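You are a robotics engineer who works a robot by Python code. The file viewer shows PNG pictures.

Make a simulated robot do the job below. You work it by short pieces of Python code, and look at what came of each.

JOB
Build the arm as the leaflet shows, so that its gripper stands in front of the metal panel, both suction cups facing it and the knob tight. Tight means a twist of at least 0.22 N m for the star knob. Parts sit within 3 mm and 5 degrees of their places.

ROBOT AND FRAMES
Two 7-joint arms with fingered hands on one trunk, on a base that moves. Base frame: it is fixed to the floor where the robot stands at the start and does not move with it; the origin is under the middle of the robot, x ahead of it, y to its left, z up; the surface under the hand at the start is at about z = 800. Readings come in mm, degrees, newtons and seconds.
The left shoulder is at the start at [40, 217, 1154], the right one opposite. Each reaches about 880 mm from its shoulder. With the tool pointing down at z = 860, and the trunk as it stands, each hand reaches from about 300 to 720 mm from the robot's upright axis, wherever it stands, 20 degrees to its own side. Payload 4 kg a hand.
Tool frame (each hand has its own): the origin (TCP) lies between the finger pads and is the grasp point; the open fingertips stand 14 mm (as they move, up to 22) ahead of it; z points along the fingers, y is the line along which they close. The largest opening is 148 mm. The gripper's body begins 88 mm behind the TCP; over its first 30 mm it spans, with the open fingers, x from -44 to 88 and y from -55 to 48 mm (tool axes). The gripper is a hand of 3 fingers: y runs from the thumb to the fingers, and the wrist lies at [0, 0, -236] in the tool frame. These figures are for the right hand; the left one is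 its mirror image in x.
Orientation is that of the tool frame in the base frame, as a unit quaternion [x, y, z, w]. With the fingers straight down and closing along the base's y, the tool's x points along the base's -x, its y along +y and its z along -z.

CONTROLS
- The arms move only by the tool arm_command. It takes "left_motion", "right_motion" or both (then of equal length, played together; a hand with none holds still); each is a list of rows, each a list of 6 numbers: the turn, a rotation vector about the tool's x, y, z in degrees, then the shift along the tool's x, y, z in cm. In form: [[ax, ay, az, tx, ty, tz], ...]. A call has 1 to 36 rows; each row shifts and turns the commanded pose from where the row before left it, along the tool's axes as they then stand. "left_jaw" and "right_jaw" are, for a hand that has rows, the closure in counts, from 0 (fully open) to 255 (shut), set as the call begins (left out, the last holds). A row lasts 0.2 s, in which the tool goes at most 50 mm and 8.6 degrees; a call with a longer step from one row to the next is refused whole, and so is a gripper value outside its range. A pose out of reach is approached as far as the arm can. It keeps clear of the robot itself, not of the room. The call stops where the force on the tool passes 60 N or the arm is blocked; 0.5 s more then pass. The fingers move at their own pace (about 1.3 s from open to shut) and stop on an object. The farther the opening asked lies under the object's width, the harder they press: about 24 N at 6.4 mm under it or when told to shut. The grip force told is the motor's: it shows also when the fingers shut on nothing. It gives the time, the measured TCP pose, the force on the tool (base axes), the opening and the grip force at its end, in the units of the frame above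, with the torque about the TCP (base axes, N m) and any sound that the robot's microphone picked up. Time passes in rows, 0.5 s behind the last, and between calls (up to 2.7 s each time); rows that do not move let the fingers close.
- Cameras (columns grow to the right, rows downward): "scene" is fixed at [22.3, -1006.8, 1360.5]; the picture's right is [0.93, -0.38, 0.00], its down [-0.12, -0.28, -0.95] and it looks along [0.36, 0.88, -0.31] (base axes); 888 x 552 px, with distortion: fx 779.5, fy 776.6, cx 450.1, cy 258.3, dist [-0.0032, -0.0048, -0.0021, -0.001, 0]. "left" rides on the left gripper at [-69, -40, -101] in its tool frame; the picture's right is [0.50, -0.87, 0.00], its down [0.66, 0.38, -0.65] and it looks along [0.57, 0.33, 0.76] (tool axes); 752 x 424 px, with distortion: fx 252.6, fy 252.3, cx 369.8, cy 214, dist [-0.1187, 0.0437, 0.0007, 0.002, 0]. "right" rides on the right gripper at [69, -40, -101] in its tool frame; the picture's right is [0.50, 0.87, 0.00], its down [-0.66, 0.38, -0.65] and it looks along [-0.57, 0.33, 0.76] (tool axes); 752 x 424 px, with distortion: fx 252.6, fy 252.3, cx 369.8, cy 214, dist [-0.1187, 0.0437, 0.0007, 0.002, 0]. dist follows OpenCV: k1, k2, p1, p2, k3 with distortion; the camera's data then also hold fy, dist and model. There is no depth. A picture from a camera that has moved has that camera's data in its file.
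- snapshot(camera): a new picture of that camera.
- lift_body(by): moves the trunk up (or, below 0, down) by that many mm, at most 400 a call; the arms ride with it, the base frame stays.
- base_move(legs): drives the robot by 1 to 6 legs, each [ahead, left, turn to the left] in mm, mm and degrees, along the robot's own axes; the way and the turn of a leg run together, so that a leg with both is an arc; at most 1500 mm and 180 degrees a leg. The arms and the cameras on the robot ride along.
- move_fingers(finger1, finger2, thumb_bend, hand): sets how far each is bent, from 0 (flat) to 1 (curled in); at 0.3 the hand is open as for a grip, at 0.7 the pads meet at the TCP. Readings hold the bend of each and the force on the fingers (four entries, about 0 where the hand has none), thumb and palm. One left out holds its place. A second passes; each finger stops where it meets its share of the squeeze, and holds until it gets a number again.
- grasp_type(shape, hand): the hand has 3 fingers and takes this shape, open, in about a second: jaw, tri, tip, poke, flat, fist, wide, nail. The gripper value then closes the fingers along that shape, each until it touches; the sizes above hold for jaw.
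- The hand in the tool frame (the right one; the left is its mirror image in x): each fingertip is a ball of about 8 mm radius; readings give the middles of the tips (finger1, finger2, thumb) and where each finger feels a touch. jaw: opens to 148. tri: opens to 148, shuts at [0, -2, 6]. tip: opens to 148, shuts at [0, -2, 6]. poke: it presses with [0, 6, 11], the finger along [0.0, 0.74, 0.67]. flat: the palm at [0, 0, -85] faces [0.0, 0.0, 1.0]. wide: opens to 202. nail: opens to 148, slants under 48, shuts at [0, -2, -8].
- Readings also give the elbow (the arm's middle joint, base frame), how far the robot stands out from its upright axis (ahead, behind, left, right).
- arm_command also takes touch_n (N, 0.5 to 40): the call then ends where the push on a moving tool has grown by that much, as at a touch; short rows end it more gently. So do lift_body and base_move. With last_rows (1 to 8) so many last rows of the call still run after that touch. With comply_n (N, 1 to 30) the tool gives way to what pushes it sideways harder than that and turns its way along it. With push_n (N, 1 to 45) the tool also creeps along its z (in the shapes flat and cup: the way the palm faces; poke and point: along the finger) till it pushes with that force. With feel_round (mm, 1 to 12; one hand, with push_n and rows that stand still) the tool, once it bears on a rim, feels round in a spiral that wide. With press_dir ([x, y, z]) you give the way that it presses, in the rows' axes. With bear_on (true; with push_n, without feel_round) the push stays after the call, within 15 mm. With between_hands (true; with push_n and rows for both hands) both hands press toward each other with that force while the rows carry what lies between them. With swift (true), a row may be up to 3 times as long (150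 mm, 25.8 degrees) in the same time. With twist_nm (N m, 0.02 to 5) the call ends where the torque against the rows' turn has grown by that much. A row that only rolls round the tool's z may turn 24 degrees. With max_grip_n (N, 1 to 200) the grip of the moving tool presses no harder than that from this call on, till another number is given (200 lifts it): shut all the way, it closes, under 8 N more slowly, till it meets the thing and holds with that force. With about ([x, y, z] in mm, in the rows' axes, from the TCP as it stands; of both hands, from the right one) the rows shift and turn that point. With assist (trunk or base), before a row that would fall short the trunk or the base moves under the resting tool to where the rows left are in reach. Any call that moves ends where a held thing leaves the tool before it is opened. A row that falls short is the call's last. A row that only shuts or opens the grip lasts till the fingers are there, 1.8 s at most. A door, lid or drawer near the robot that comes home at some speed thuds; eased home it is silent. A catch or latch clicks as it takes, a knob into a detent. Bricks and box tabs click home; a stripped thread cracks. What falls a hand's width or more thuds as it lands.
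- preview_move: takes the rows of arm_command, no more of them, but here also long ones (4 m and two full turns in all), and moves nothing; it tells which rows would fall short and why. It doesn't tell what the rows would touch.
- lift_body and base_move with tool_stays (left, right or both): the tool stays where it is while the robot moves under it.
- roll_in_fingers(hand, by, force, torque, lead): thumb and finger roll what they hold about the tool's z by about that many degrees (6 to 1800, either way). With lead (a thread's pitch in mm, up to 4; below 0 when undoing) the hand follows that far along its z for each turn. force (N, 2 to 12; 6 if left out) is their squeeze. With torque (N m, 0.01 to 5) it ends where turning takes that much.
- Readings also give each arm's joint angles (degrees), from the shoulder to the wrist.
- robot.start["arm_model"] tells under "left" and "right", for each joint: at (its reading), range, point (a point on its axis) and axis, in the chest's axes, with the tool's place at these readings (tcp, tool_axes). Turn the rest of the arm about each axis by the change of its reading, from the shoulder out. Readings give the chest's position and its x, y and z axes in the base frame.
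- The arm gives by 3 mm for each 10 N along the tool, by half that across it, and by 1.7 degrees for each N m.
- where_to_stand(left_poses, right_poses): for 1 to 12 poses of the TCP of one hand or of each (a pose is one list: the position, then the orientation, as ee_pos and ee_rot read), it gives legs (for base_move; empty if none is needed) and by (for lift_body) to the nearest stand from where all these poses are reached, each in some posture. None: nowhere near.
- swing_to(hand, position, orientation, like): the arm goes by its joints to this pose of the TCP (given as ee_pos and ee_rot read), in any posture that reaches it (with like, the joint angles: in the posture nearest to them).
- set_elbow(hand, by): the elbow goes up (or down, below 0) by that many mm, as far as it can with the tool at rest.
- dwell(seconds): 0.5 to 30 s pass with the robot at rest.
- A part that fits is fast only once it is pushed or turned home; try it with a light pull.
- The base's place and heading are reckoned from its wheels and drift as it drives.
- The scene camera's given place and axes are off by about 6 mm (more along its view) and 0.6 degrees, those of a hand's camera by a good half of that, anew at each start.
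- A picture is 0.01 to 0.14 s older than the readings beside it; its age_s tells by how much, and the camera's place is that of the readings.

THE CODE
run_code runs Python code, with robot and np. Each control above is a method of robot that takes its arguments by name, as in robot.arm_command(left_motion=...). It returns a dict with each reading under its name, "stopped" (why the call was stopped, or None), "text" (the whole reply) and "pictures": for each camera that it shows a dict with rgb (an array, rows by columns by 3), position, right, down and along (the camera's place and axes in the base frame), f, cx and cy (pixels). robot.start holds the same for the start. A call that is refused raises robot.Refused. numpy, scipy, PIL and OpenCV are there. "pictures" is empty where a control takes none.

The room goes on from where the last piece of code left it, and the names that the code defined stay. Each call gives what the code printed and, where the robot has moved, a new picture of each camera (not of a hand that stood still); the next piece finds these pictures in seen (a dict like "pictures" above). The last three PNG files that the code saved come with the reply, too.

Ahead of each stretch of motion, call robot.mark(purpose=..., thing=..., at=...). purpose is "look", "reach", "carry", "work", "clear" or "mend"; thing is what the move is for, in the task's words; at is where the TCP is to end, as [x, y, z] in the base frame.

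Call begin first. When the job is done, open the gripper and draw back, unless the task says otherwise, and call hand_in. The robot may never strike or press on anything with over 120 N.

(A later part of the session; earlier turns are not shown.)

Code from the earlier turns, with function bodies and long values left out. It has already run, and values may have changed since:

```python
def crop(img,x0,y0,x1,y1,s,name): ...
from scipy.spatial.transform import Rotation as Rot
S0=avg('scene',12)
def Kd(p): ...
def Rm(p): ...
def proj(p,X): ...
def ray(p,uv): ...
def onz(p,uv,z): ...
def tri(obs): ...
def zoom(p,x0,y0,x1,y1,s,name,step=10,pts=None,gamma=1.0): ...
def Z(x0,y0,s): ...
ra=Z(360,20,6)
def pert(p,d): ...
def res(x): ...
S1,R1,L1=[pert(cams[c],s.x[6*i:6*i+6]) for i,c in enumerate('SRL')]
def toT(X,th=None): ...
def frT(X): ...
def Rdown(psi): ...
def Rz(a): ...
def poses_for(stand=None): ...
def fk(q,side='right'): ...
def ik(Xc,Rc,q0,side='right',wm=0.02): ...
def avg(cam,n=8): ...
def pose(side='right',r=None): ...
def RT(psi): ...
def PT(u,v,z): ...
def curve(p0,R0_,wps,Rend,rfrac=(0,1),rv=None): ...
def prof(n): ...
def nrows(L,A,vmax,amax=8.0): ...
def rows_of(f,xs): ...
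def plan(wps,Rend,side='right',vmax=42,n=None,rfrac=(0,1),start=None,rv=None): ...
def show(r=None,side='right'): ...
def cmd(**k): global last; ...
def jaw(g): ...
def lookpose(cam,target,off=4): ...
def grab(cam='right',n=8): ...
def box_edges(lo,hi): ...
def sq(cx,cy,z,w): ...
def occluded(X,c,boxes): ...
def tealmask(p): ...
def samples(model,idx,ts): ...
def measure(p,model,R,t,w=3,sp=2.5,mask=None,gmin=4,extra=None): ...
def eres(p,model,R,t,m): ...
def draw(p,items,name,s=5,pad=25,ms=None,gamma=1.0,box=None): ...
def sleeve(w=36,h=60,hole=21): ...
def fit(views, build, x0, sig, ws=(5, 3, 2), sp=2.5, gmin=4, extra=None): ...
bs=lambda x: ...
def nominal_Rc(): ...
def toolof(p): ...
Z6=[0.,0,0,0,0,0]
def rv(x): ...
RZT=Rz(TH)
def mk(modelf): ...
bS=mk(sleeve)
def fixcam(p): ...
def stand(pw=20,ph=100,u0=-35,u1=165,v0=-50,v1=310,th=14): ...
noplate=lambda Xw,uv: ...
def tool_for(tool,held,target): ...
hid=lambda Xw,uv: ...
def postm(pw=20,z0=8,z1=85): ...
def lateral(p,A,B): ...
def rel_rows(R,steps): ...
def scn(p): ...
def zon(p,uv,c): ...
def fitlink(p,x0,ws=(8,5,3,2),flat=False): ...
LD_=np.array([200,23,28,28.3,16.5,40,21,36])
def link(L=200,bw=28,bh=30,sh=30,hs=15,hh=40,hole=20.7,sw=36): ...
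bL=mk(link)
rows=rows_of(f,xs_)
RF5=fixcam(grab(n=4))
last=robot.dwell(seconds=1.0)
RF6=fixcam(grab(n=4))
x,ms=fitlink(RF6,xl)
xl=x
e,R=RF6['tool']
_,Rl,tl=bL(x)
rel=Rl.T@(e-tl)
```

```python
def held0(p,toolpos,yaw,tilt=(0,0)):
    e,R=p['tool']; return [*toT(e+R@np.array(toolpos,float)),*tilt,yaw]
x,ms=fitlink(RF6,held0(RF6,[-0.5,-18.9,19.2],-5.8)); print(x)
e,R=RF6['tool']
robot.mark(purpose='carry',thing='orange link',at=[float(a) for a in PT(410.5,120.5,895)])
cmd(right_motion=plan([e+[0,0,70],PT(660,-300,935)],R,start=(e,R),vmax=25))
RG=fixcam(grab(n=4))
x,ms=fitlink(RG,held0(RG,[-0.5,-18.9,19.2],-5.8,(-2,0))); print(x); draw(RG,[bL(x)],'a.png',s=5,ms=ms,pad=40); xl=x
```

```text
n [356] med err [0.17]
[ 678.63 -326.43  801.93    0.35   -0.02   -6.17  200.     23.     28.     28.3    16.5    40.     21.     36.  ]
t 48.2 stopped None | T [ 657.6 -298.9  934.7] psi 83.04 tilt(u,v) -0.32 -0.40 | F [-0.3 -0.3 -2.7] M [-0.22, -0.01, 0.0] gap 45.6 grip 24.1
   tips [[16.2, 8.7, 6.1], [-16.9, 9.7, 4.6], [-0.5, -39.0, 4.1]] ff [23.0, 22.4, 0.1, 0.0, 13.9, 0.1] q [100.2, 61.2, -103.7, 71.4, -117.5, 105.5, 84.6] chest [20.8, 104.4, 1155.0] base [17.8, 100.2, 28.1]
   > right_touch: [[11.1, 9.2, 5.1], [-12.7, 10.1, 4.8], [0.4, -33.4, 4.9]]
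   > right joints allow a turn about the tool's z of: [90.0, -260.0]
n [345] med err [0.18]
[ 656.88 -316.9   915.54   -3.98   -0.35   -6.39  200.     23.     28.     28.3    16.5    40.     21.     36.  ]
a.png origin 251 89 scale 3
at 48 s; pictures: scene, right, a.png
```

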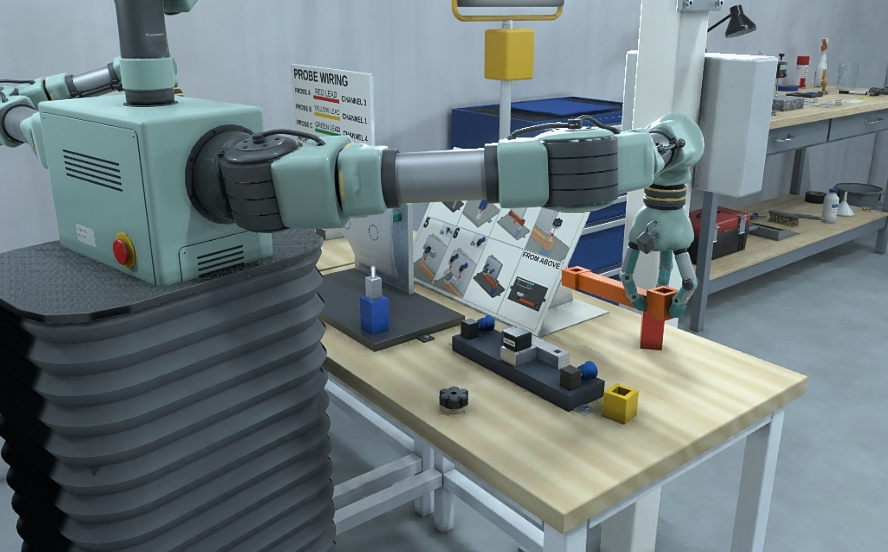

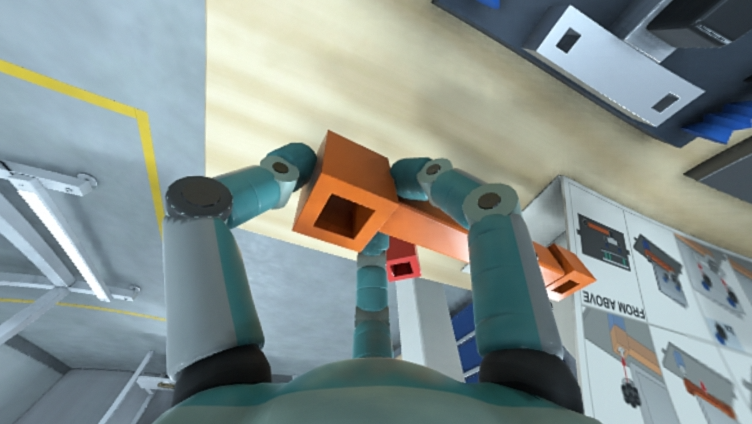

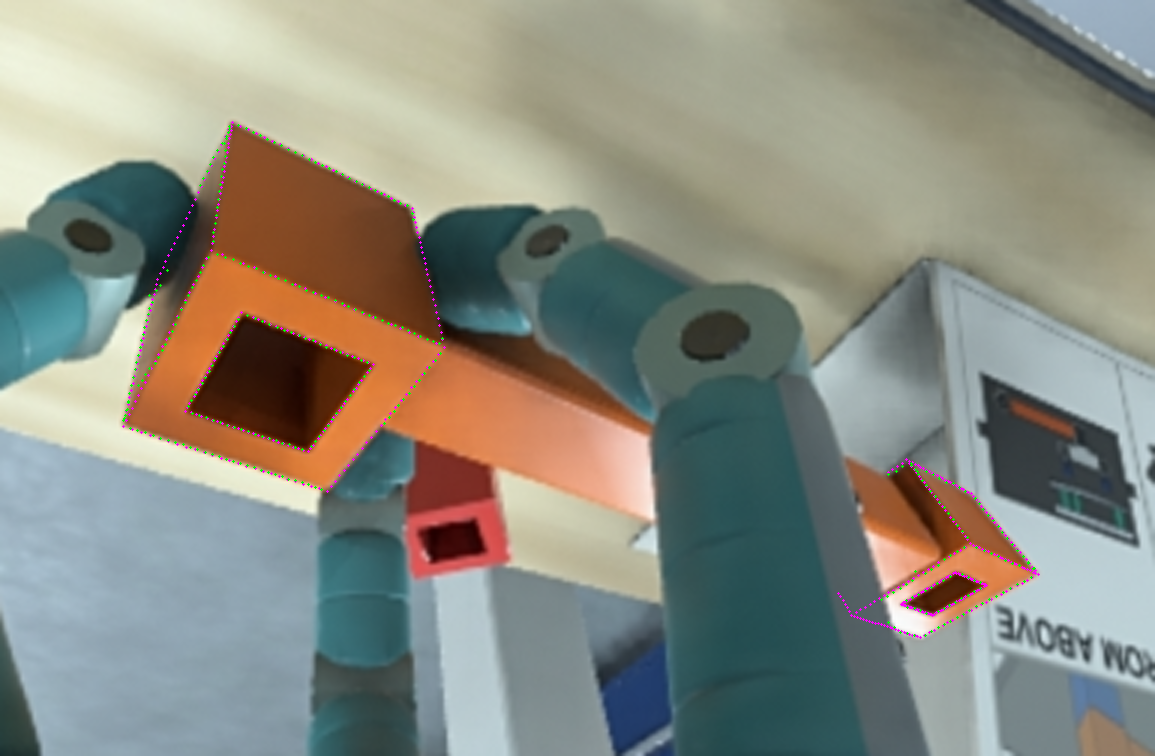

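```python
_,Rl,tl=bL(xl)
POST=np.array([410.3,101.6])
Rt_=RZT@rv([0.6,-0.1,0])@Rz(0.3)
p2,Rg=tool_for(RG['tool'],(Rl,tl),(Rt_,PT(*POST,946)))
T2=toT(p2); print(T2)
w=[PT(430,-190,1000),PT(T2[0],T2[1],1000),p2]
rows=plan(w,Rg,start=RG['tool'],vmax=34,rfrac=(0,0.6))
f,L,A=curve(*RG['tool'],w,Rg,rfrac=(0,0.6)); e,R=RG['tool']; tipl=R.T@(tl+Rl@[18,218,0]-e)
print(np.round([np.r_[toT(f(x)[0]),toT(f(x)[0]+f(x)[1]@tipl)] for x in prof(len(rows))]))
print(robot.preview_move(right_motion=rows)['text'])
```

```text
[410.48 117.99 965.78]
[[ 659. -299.  934.  699. -103.  901.]
 [ 648. -294.  937.  687.  -97.  905.]
 [ 625. -283.  944.  662.  -86.  912.]
 [ 597. -269.  952.  632.  -72.  922.]
 [ 568. -256.  960.  601.  -58.  932.]
 [ 540. -242.  968.  571.  -43.  941.]
 [ 511. -229.  977.  540.  -29.  951.]
 [ 484. -213.  984.  511.  -13.  960.]
 [ 460. -192.  991.  485.    8.  968.]
 [ 442. -166.  996.  464.   35.  975.]
 [ 430. -136.  999.  450.   65.  979.]
 [ 425. -104. 1000.  442.   97.  982.]
 [ 423.  -72. 1000.  439.  130.  983.]
 [ 420.  -39. 1000.  437.  162.  983.]
 [ 418.   -7. 1000.  435.  195.  983.]
 [ 416.   25. 1000.  433.  227.  983.]
 [ 414.   58. 1000.  431.  259.  983.]
 [ 412.   90. 1000.  429.  292.  983.]
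 [ 411.  116.  993.  427.  317.  976.]
 [ 410.  118.  975.  427.  320.  958.]
 [ 410.  118.  966.  427.  320.  948.]]
every row is in reach
right fingertips at the last pose, as now bent (base frame): [[340.0, 234.0, 963.0], [372.0, 244.0, 964.0], [369.0, 192.0, 961.0]]
at 48 s; pictures: scene
```

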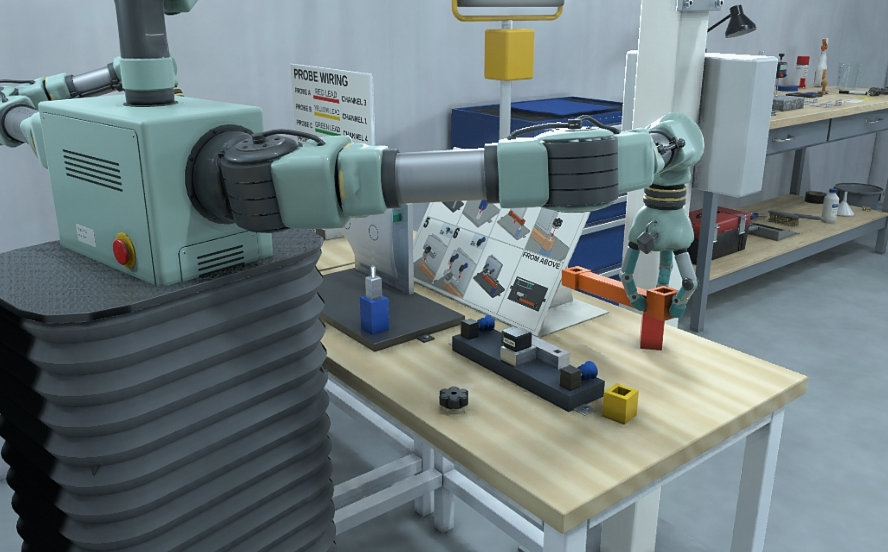

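```python
w=[PT(480,-200,1000),PT(T2[0],T2[1],1000),p2]
rows=plan(w,Rg,start=RG['tool'],vmax=34,rfrac=(0,0.6))
print(robot.preview_move(right_motion=rows)['text'].split('\n')[0])
cmd(right_motion=rows)
RH=fixcam(grab()); SH=scn(grab('scene',4)); LH=grab('left')
x,ms=fitlink(RH,held0(RH,[-0.5,-15.5,19.2],0.3,(0,0))); print(x); xl=x
xs,ms2=fit([RH],bS,[*POST,815.5,0,0,0.3,36,60,20.7],[5,5,2,0.1,0.1,2,0.01,0.01,0.01],ws=(4,2,1.5),extra=lambda X,uv:~occluded((X-bL(xl)[2])@bL(xl)[1],bL(xl)[1].T@(RH['position']-bL(xl)[2]),[(np.array(a)-2,np.array(b)+2) for a,b in link(*LD_)['B']])); print(xs)
draw(RH,[bL(x),bS(xs)],'a.png',s=5,ms=ms+ms2,pad=20)
zoom(SH,320,200,410,340,7,'b.png'); zoom(LH,290,150,420,280,7,'c.png')
```

```text
every row is in reach
t 53.2 stopped None | T [407.8 117.1 968.9] psi 90.06 tilt(u,v) -0.65 4.26 | F [ 0.4 -0.3 -3.5] M [-0.25, 0.02, 0.01] gap 44.6 grip 23.6
   tips [[15.5, 11.0, 6.3], [-17.2, 13.0, 6.7], [0.2, -37.8, 4.3]] ff [24.5, 24.2, 0.0, 0.1, 8.7, 0.0] q [96.8, 25.6, -87.4, 126.7, -116.0, 104.7, 170.0] chest [18.9, 106.2, 1155.2] base [17.8, 100.2, 28.1]
   > right_touch: [[11.4, 11.4, 6.2], [-13.2, 11.6, 5.9], [-0.7, -32.1, 5.3]]
   > right joints allow a turn about the tool's z of: [40.0, -350.0]
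n [346] med err [0.27]
[407.97 102.42 950.59  -2.05  -0.54   0.71 200.    23.    28.    28.3   16.5   40.    21.    36.  ]
n [111] med err [0.22]
[409.54 101.32 816.03  -0.01  -0.13   0.36  36.    60.    20.7 ]
a.png origin 276 50 scale 4
at 53 s; pictures: scene, right, a.png, b.png, c.png
```

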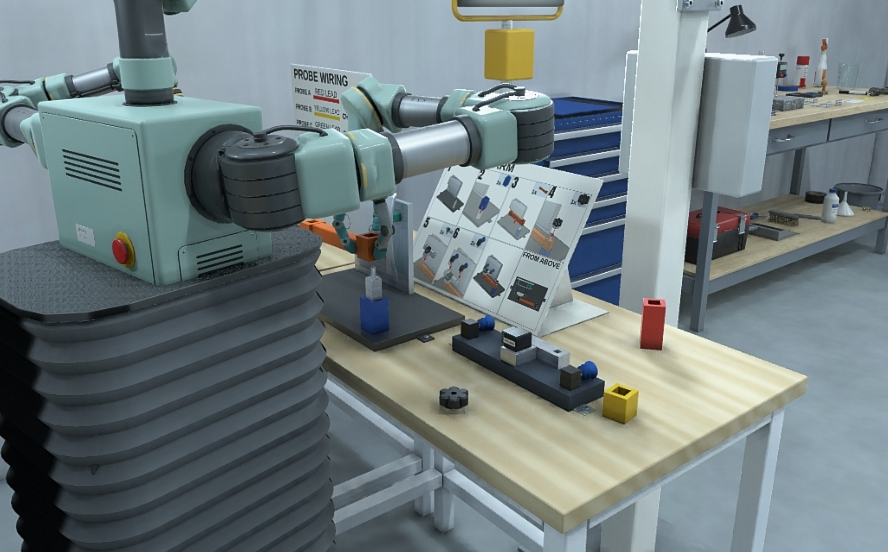

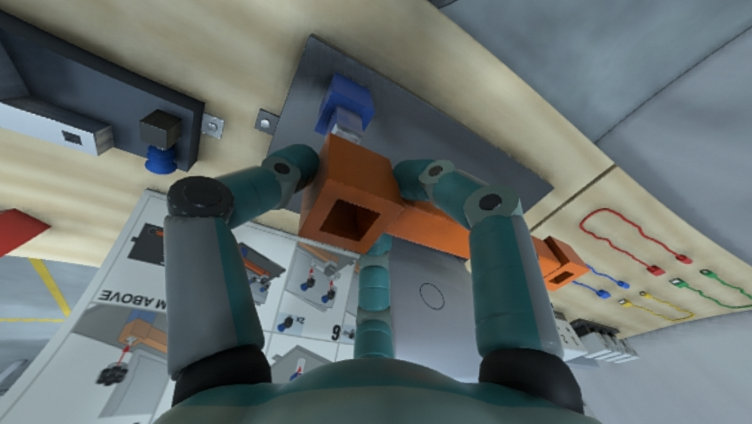

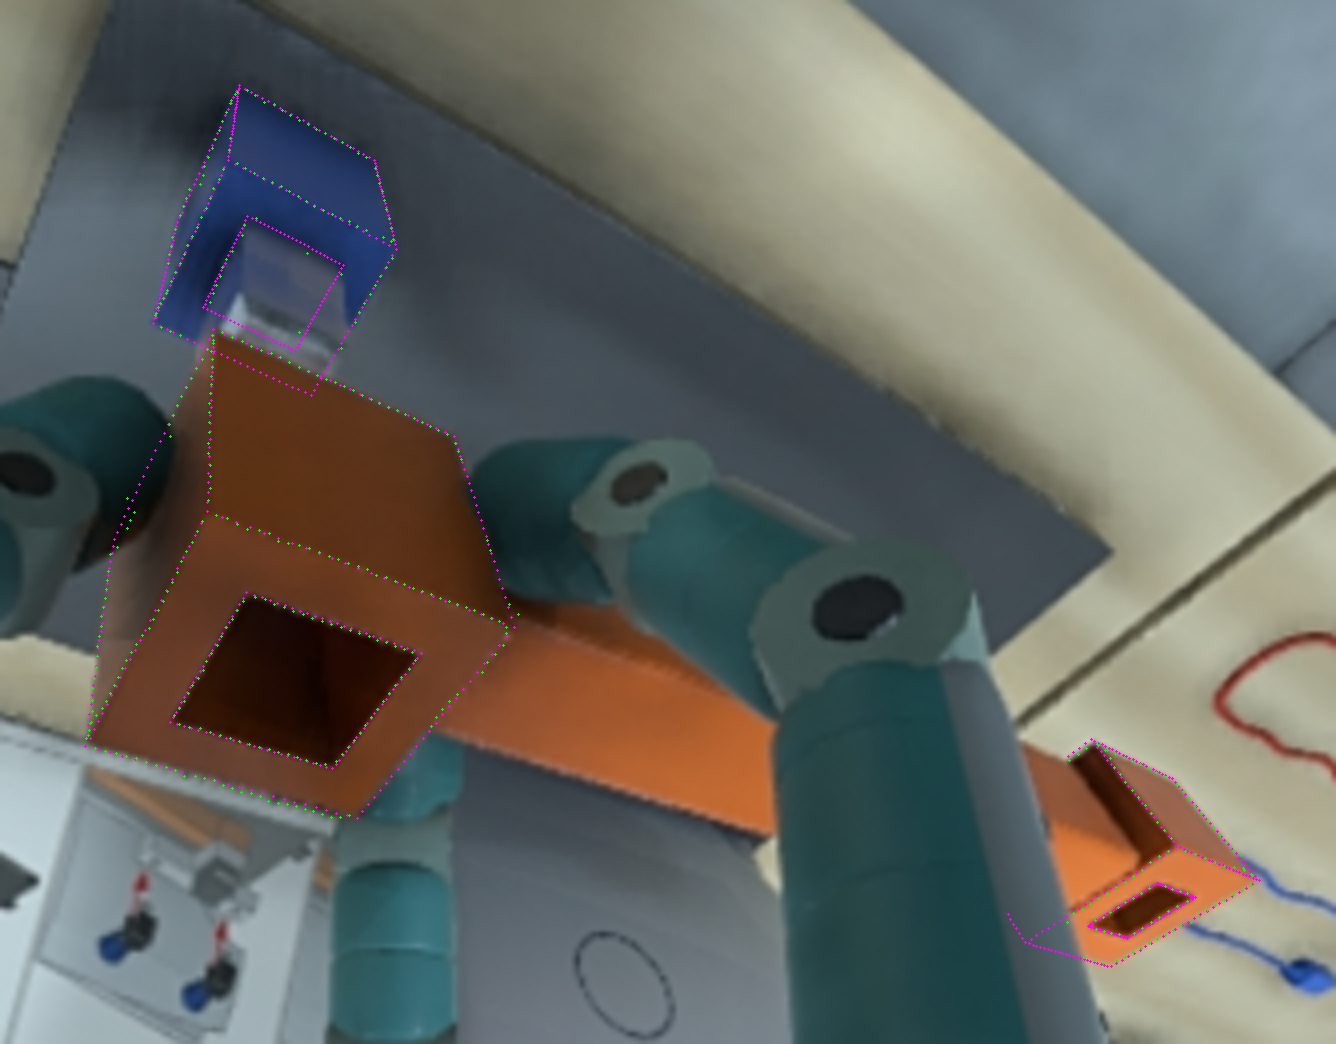

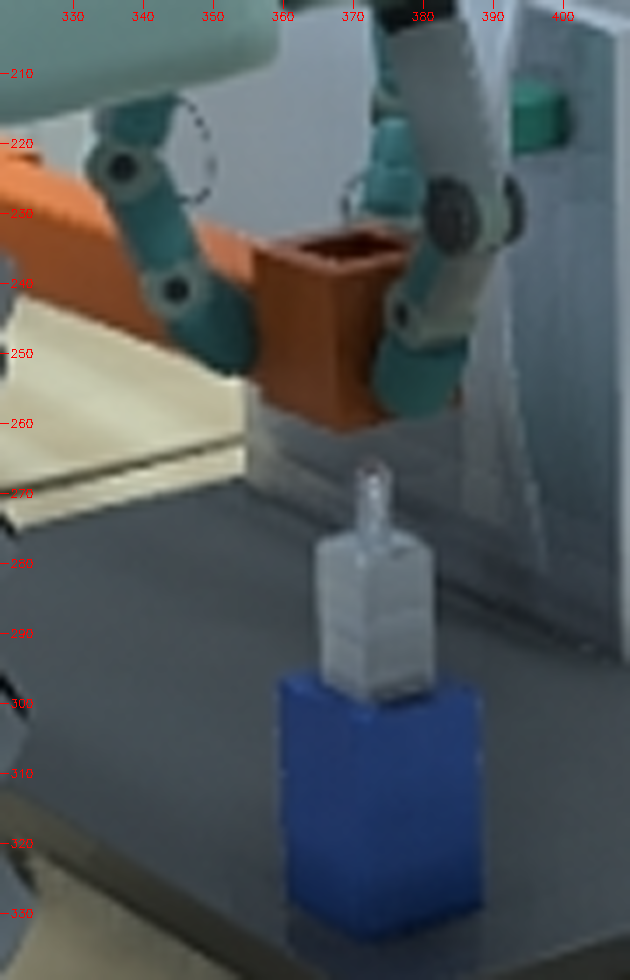

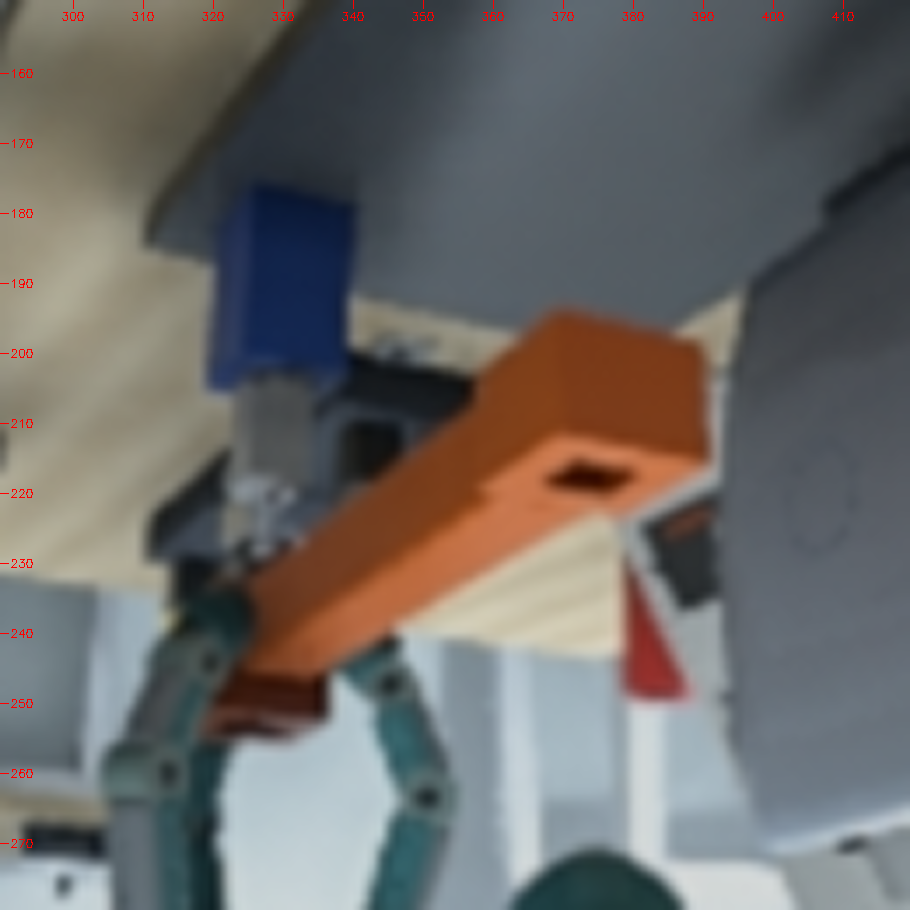

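```python
_,Rl,tl=bL(xl)
Rt_=RZT@rv([0.9,-0.1,0])@Rz(0.35)
p1,Rg=tool_for(RH['tool'],(Rl,tl),(Rt_,PT(409.7,100.9,926)))
f,L,A=curve(*RH['tool'],[p1],Rg)
rows=rows_of(f,[0,0.2,0.4,0.6,0.8,1])+rel_rows(Rg,[(0,0,-4)]*5+[(0,0,-5)]*5+[(0,0,-4)]*3)
cmd(right_motion=rows,touch_n=6)
RI=fixcam(grab(n=4))
x,ms=fitlink(RI,held0(RI,[-0.5,-14,19.2],0.3,(0,0))); print(x); xl=x
draw(RI,[bL(x)],'a.png',s=5,ms=ms,pad=40)
```

```text
t 55.8 stopped stopped in row 11 (right hand): the force on the tool changed by as much as was asked; the commanded pose now lies on the row's line, as far along as the tool got | T [409.1 114.8 930.7] psi 89.67 tilt(u,v) -1.37 7.14 | F [-1.6  1.8 -4.6] M [-0.2, 0.07, -0.01] gap 44.0 grip 23.9
   tips [[15.5, 11.0, 6.3], [-17.2, 13.0, 6.7], [-0.3, -37.4, 5.7]] ff [26.2, 24.3, 0.0, 0.0, 7.0, 0.1] q [91.1, 28.3, -88.9, 128.3, -120.8, 100.4, 170.8] chest [18.6, 106.3, 1155.2] base [17.8, 100.3, 28.1]
   > right_touch: [[11.7, 11.6, 6.0], [-12.9, 11.4, 5.8], [-0.7, -32.5, 5.9]]
   > right joints allow a turn about the tool's z of: [40.0, -350.0]
   > stopped in row 11 (right hand): the force on the tool changed by as much as was asked; the commanded pose now lies on the row's line, as far along as the tool got
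n [337] med err [0.19]
[410.83 100.71 912.2   -2.29   1.12   0.48 200.    23.    28.    28.3   16.5   40.    21.    36.  ]
a.png origin 260 93 scale 3
at 56 s; pictures: scene, right, a.png
```

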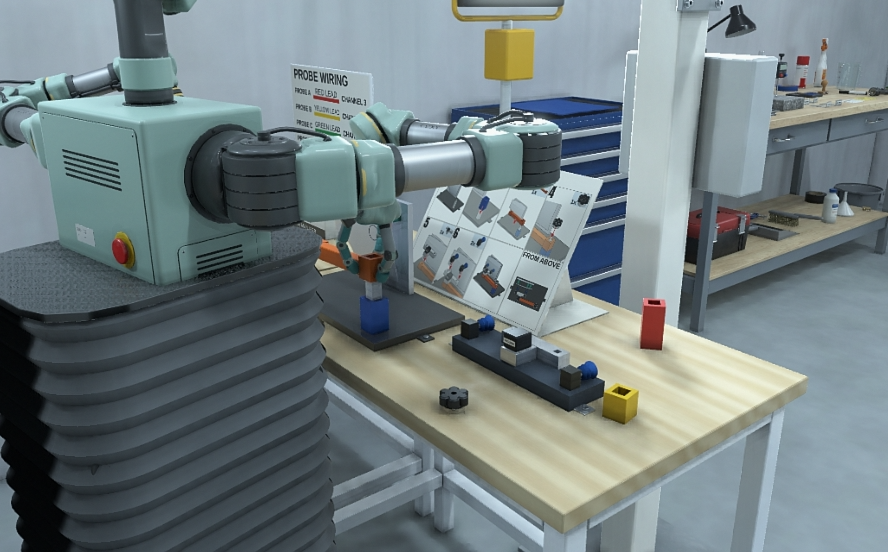

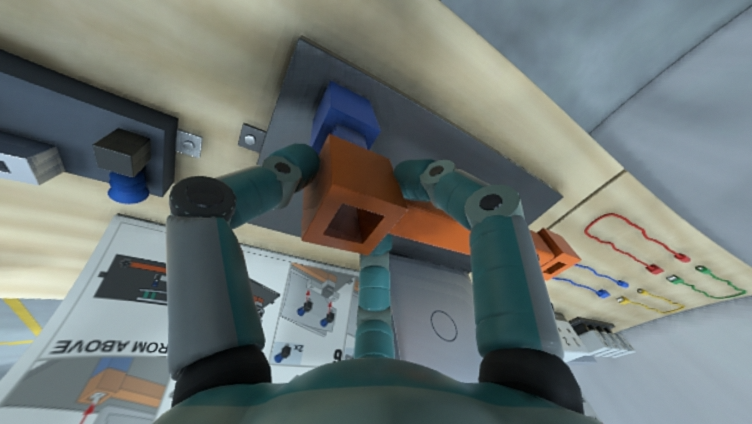

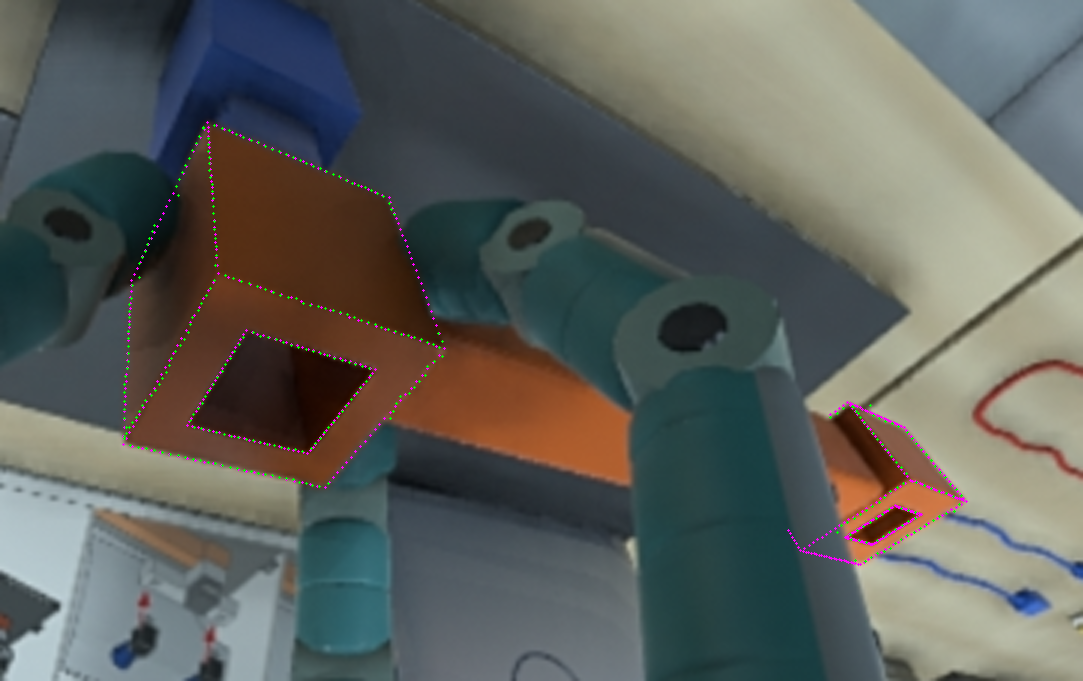

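```python
RI=fixcam(grab(n=10)); SI=scn(grab('scene',4)); LI=grab('left')
x,ms=fitlink(RI,xl); print(x); xl=x
def notbehind(p,model,R,t,m=2):
    return lambda X,uv:~occluded((X-t)@R,R.T@(p['position']-t),[(np.array(a)-m,np.array(b)+m) for a,b in model['B']])
def sleeve_nohole(w=36,h=60,hole=0):
    B=[((-w/2,-w/2,0),(w/2,w/2,h))]
    return dict(B=B+[((-11,-11,0),(11,11,97))],E=box_edges(*B[0]))
bS2=mk(sleeve_nohole)
xs,ms2=fit([RI],bS2,[409.6,101.3,815.8,0,0,0.3,36,60,20.7],[5,5,2,0.1,0.1,2,0.01,0.01,0.01],ws=(4,2,1.5),extra=notbehind(RI,*bL(xl))); print(xs)
draw(RI,[bL(x),bS2(xs)],'a.png',s=6,ms=ms+ms2,box=(280,60,430,270))
zoom(SI,340,240,405,340,10,'b.png',step=5); zoom(LI,300,160,400,260,9,'c.png')
```

```text
n [336] med err [0.19]
[410.83 100.7  912.21  -2.3    1.12   0.48 200.    23.    28.    28.3   16.5   40.    21.    36.  ]
n [106] med err [0.15]
[410.86 101.65 815.42   0.1   -0.11   0.21  36.    60.    20.7 ]
a.png origin 280 60 scale 5
at 56 s; pictures: a.png, b.png, c.png
```

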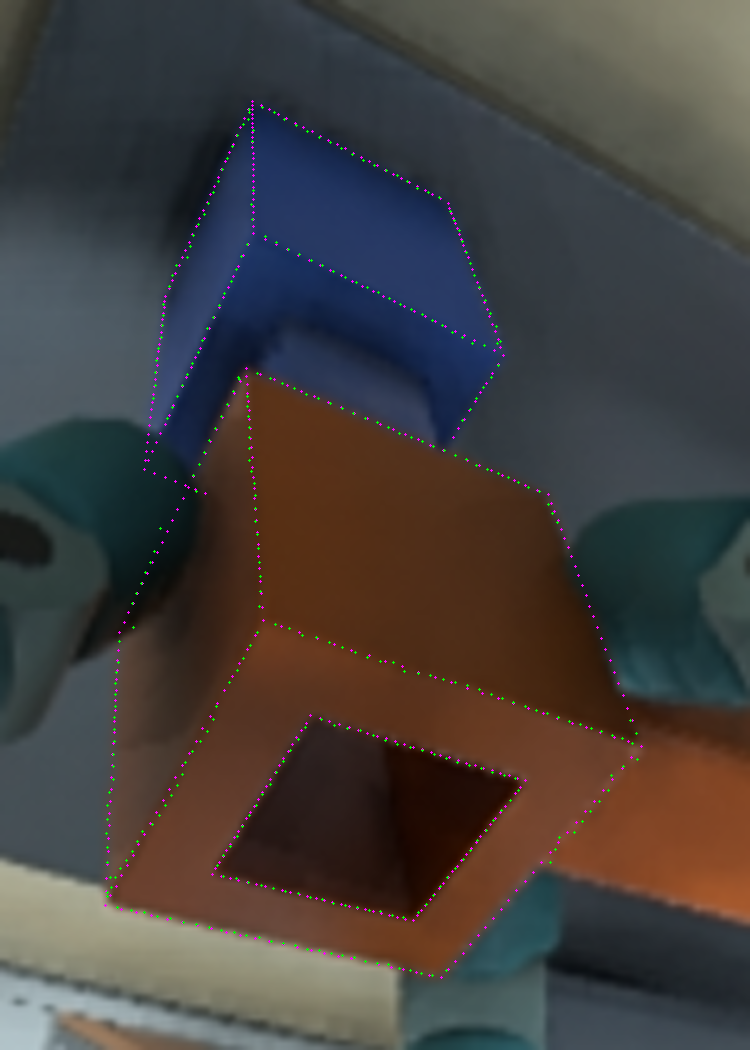

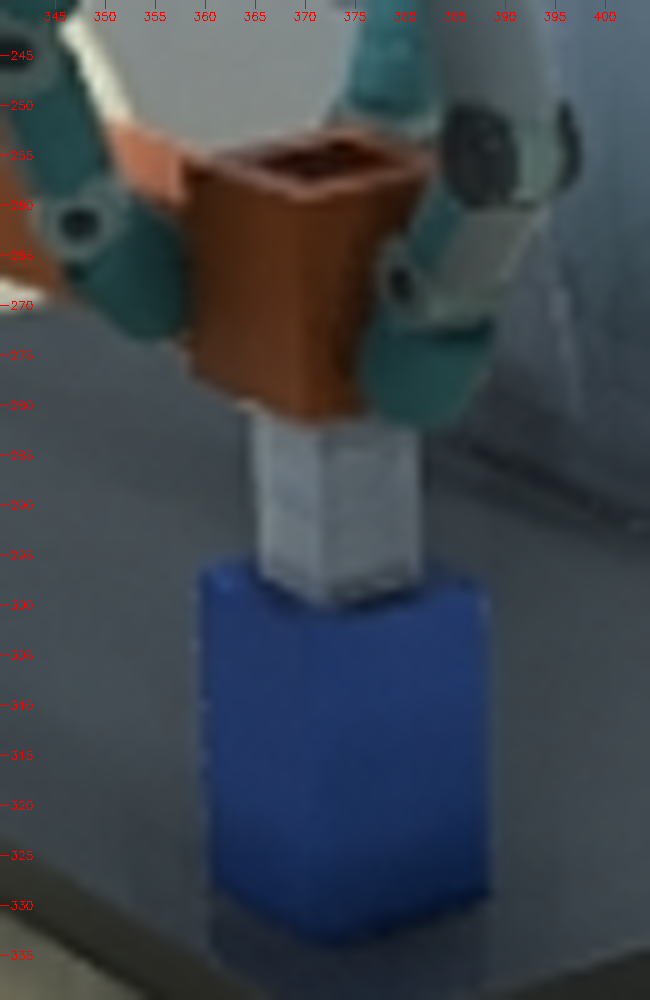

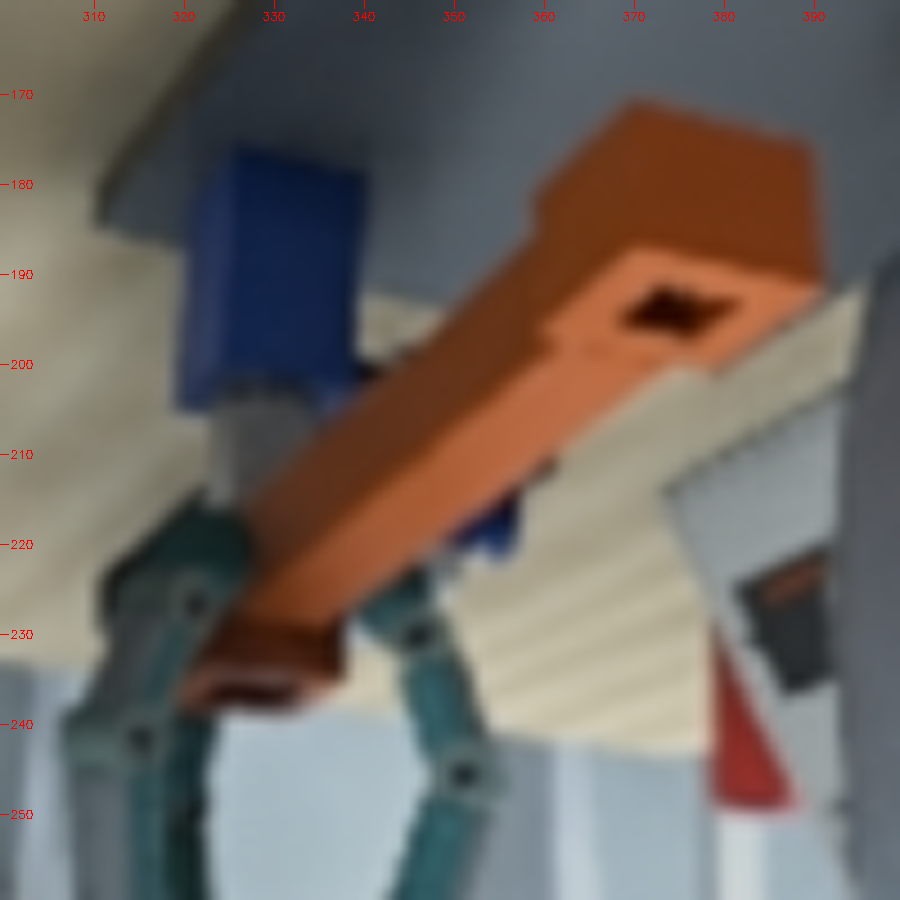

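```python
_,Rl,tl=bL(xl)
def seq(tool,held,targets):
    P=[tool]+[tool_for(tool,held,t) for t in targets]; out=[]
    for (p,R),(p2,R2) in zip(P[:-1],P[1:]):
        out.append([float(a) for a in np.r_[np.degrees(Rot.from_matrix(R.T@R2).as_rotvec()),R.T@(p2-p)/10]])
    return out
def HP(u,v,z,rx,ry,yaw): return (RZT@rv([rx,ry,0])@Rz(yaw),PT(u,v,z))
tg=[HP(410.6,101.0,912.4,-1.0,0.8,0.4),HP(410.35,101.35,912.4,0.2,0.4,0.3),HP(410.3,101.4,912,0.9,0.2,0.3)]
z=912;a=0.9
for dz in [1.5,1.5,2,2,2,3,3,3,4,4,4,4,3,3]:
    z-=dz;a+=0.12; tg.append(HP(410.3,101.4,z,a,0.2,0.3))
cmd(right_motion=seq(RI['tool'],(Rl,tl),tg),touch_n=6.5)
RJ=fixcam(grab(n=4))
x,ms=fitlink(RJ,held0(RJ,[-0.5,-13.5,18],0.3,(-1,0))); print(x); xl=x
draw(RJ,[bL(x)],'a.png',s=5,ms=ms,pad=40)
```

```text
t 59.8 stopped None | T [408.9 114.3 896. ] psi 89.54 tilt(u,v) -0.31 11.80 | F [-2.6  0.6  3. ] M [-0.21, 0.04, 0.01] gap 44.0 grip 23.2
   tips [[15.5, 11.0, 6.3], [-16.5, 11.4, 5.1], [-0.2, -36.9, 4.7]] ff [27.9, 24.5, 0.0, 0.0, 8.2, 0.0] q [80.3, 31.4, -84.7, 131.1, -131.7, 101.6, 169.4] chest [19.1, 107.6, 1154.4] base [17.8, 100.2, 28.1]
   > right_touch: [[12.5, 10.2, 5.9], [-12.3, 11.4, 5.1], [-0.4, -32.7, 5.7]]
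   > right joints allow a turn about the tool's z of: [30.0, -360.0]
n [303] med err [0.2]
[409.27 101.37 877.08  -0.65  -0.22   0.34 200.    23.    28.    28.3   16.5   40.    21.    36.  ]
a.png origin 263 94 scale 3
at 60 s; pictures: scene, right, a.png
```

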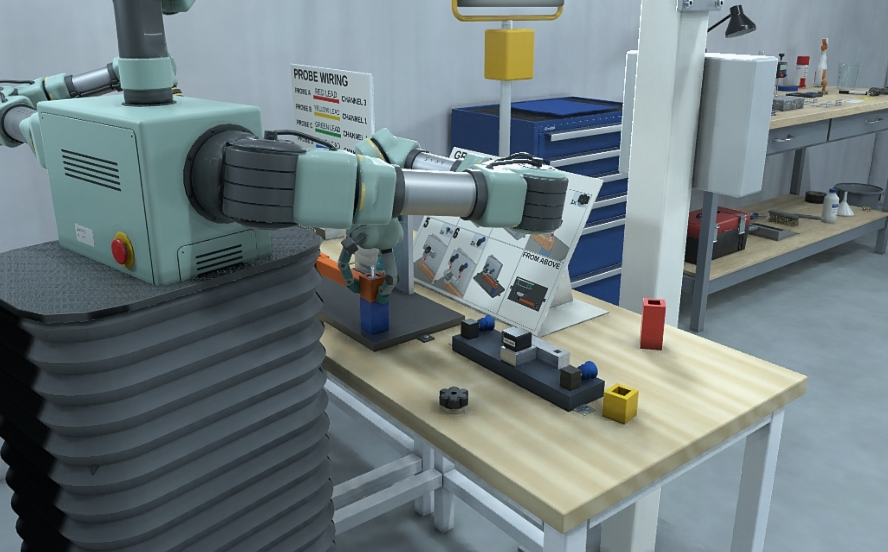

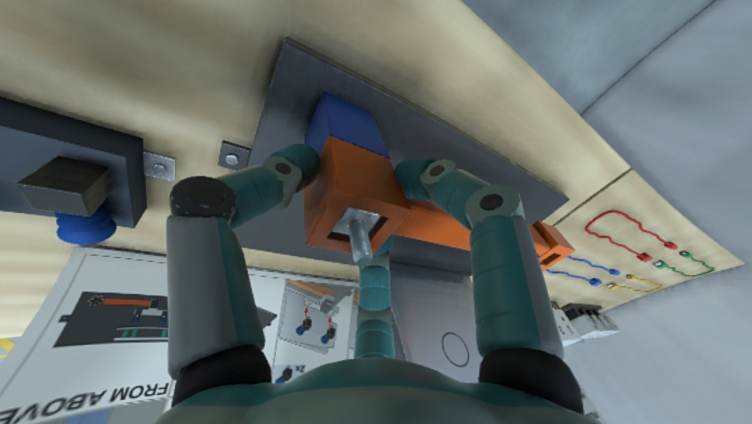

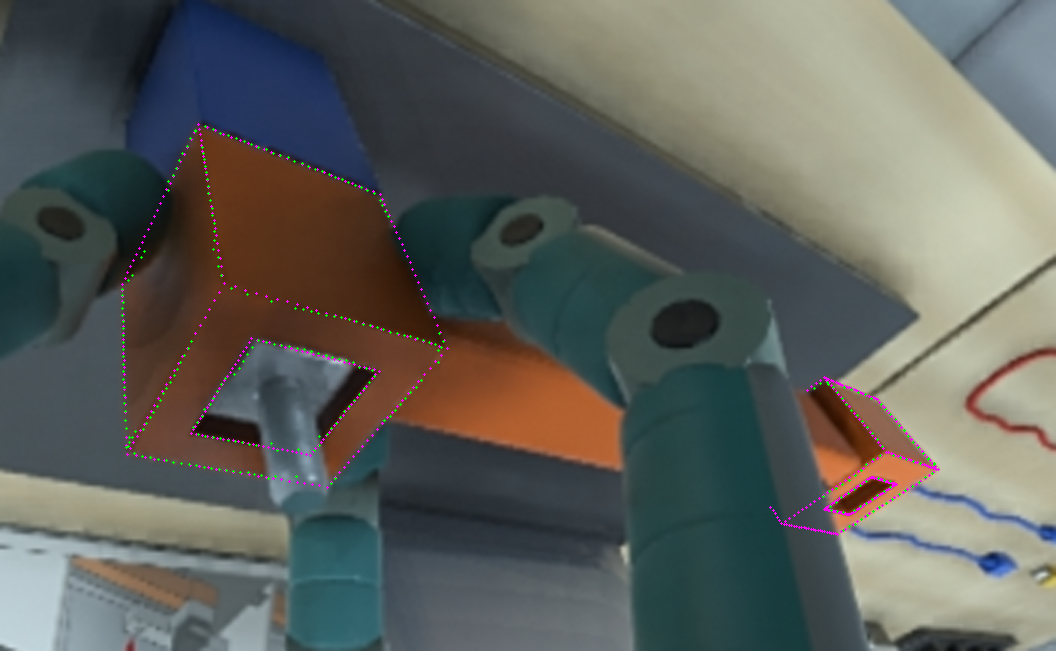

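```python
xs,ms2=fit([RJ],bS2,[409.6,101.3,815.8,0,0,0.3,36,60,20.7],[5,5,2,0.1,0.1,2,0.01,0.01,0.01],ws=(4,2,1.5),extra=notbehind(RJ,*bL(xl))); print(xs)
SJ=scn(grab('scene',4)); zoom(SJ,340,250,405,340,10,'b.png',step=5)
kp=toT(onz(R1,[ra(247,216),ra(275,124),ra(333,203),ra(292,287),ra(218,298),ra(163,222),ra(202,137)],824))
print(kp[0],np.linalg.norm(kp[1:]-kp[0],axis=1),np.degrees(np.arctan2(*(kp[1:]-kp[0])[:,1::-1].T))%60)
zoom(S0,432,378,476,420,20,'a.png',step=5,gamma=0.7)
e,R=RJ['tool']; T0=toT(e)
for psi in (120,150,180,210):
    rows=plan([PT(T0[0],T0[1]-6,1000),PT(372,-160,980),PT(364,-181,880)],RT(psi),start=(e,R),rfrac=(0.15,0.95))+rel_rows(RT(psi),[(0,0,-30),(0,0,-30)])
    print(psi,len(rows),robot.preview_move(right_motion=rows)['text'])
```

```text
n [69] med err [0.1]
[409.01 101.94 817.25   0.01  -0.01   0.1   36.    60.    20.7 ]
[ 362.78 -181.83  824.  ] [23.05 23.45 22.63 22.04 22.92 23.23] [58.27 51.7  50.77 55.39 47.22 47.98]
120 15 right hand would fall short: row 8, 9, 10, 11, 12, 14 (row 8: joint 4 at its end (1 is at the shoulder); short by 30.0 mm and 3.0 degrees; the last pose is in reach with the trunk moved by 50.0 mm; with assist the robot looks for a place from which the rows are in reach)
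right fingertips at the last pose, as now bent (base frame): [[381.0, -74.0, 811.0], [403.0, -49.0, 812.0], [427.0, -95.0, 811.0]]
150 15 right hand would fall short: row 8, 9, 10, 11, 12, 14, 15 (row 8: joint 4 at its end (1 is at the shoulder); short by 20.0 mm and 4.0 degrees; the last pose is in reach with the trunk moved by 50.0 mm; with assist the robot looks for a place from which the rows are in reach)
right fingertips at the last pose, as now bent (base frame): [[386.0, -83.0, 810.0], [393.0, -51.0, 811.0], [436.0, -79.0, 811.0]]
180 19 right hand would fall short: row 12, 13, 14, 15, 16, 18 (row 12: joint 4 at its end (1 is at the shoulder); short by 30.0 mm and 8.0 degrees; the last pose is in reach with the trunk moved by 50.0 mm; with assist the robot looks for a place from which the rows are in reach)
right fingertips at the last pose, as now bent (base frame): [[394.0, -89.0, 811.0], [384.0, -57.0, 812.0], [436.0, -60.0, 812.0]]
210 23 right hand would fall short: row 15, 16, 17, 18, 19, 21, 23 (row 15: joint 4 at its end (1 is at the shoulder); short by 12.0 mm and 4.0 degrees; the last pose is in reach with the trunk moved by 50.0 mm; with assist the robot looks for a place from which the rows are in reach)
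right fingertips at the last pose, as now bent (base frame): [[404.0, -89.0, 810.0], [380.0, -67.0, 812.0], [426.0, -43.0, 812.0]]
at 60 s; pictures: scene, b.png, a.png
```

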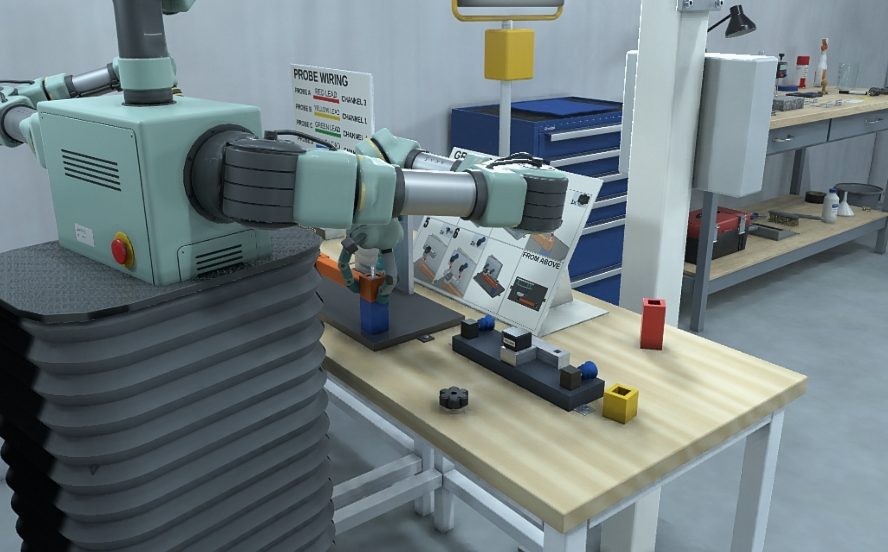

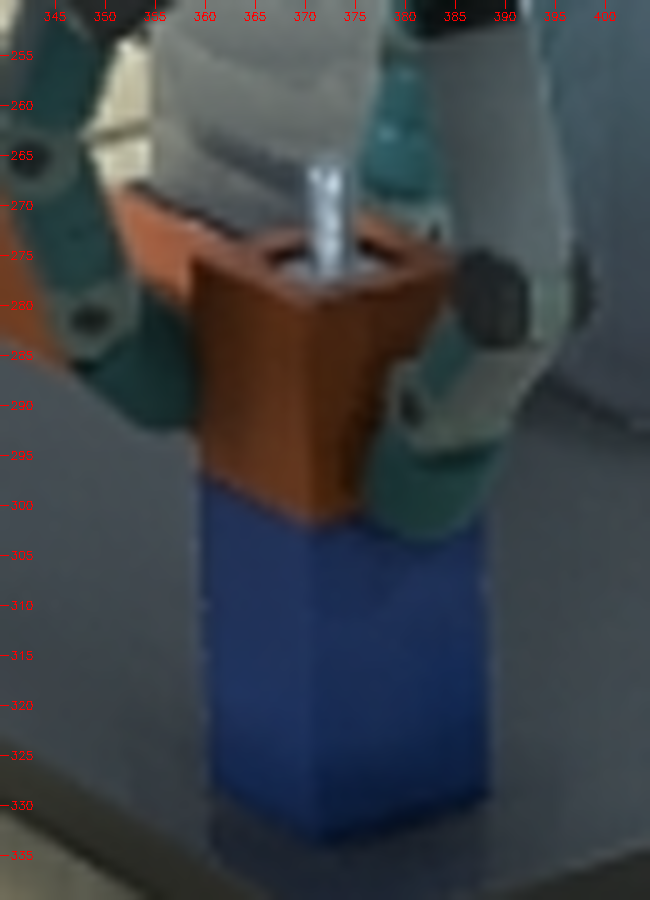

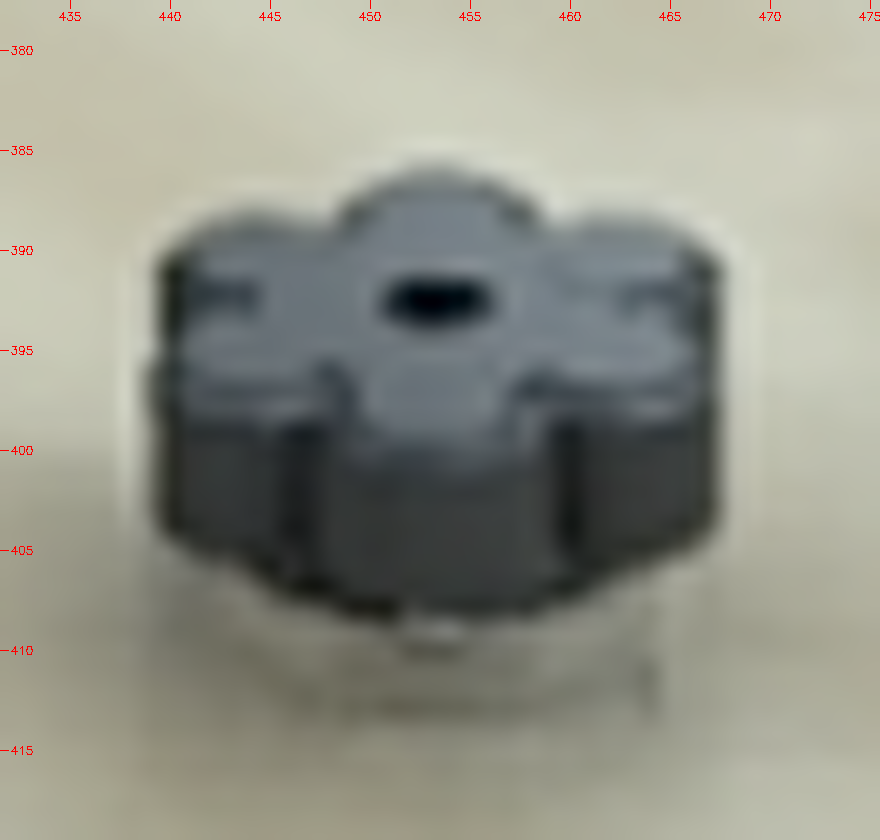

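```python
robot.mark(purpose='clear',thing='orange link',at=[float(a) for a in pose()[0]+[0,0,90]])
last=robot.grasp_type(shape='tip',hand='right'); show()
last=robot.lift_body(by=90); show()
RK=fixcam(grab(n=8)); SK=scn(grab('scene',4))
x,ms=fitlink(RK,[409.5,101.4,876.5,-1,0,0.3]); print(x); xl=x
draw(RK,[bL(x)],'a.png',s=5,ms=ms,pad=40)
e,R=RK['tool']; T0=toT(e)
for psi in (142,202):
    rows=plan([PT(440,-60,975),PT(400,-150,900),PT(364,-181,862)],RT(psi),start=(e,R),rfrac=(0,0.95))+rel_rows(RT(psi),[(0,0,-20),(0,0,-20)])
    print(psi,len(rows),robot.preview_move(right_motion=rows)['text'])
```

```text
t 60.7 stopped None | T [412.3 113.9 892.9] psi 89.67 tilt(u,v) -0.27 12.14 | F [ 0.7  0.3 -0.3] M [-0.02, -0.02, -0.01] gap 135.5 grip 0.0
   tips [[65.6, 37.5, 7.9], [-67.1, 39.7, 6.7], [-0.6, -79.6, 6.0]] ff [0.0, 0.0, 0.1, 0.0, 0.0, 0.0] q [80.0, 31.6, -84.7, 131.2, -132.0, 101.2, 169.5] chest [19.7, 106.6, 1156.5] base [17.9, 100.2, 28.1]
t 62.6 stopped None | T [410.6 113.3 982.1] psi 89.67 tilt(u,v) -0.27 12.14 | F [0.5 0.3 0. ] M [0.01, 0.02, -0.03] gap 147.8 grip 0.1
   tips [[71.0, 41.6, 5.9], [-71.4, 41.4, 5.9], [-0.6, -81.5, 6.1]] ff [0.1, 0.0, 0.0, 0.1, 0.0, 0.0] q [80.2, 31.6, -84.9, 131.3, -131.8, 101.1, 169.7] chest [19.8, 106.4, 1244.1] base [17.8, 100.2, 28.1]
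n [267] med err [0.18]
[410.37 101.32 876.39  -0.58  -0.17   0.35 200.    23.    28.    28.3   16.5   40.    21.    36.  ]
a.png origin 263 36 scale 4
142 13 every row is in reach
right fingertips at the last pose, as now bent (base frame): [[336.0, -121.0, 818.0], [388.0, 11.0, 818.0], [477.0, -100.0, 818.0]]
202 19 every row is in reach
right fingertips at the last pose, as now bent (base frame): [[413.0, -151.0, 818.0], [324.0, -40.0, 818.0], [464.0, -19.0, 818.0]]
at 63 s; pictures: scene, right, left, a.png
```

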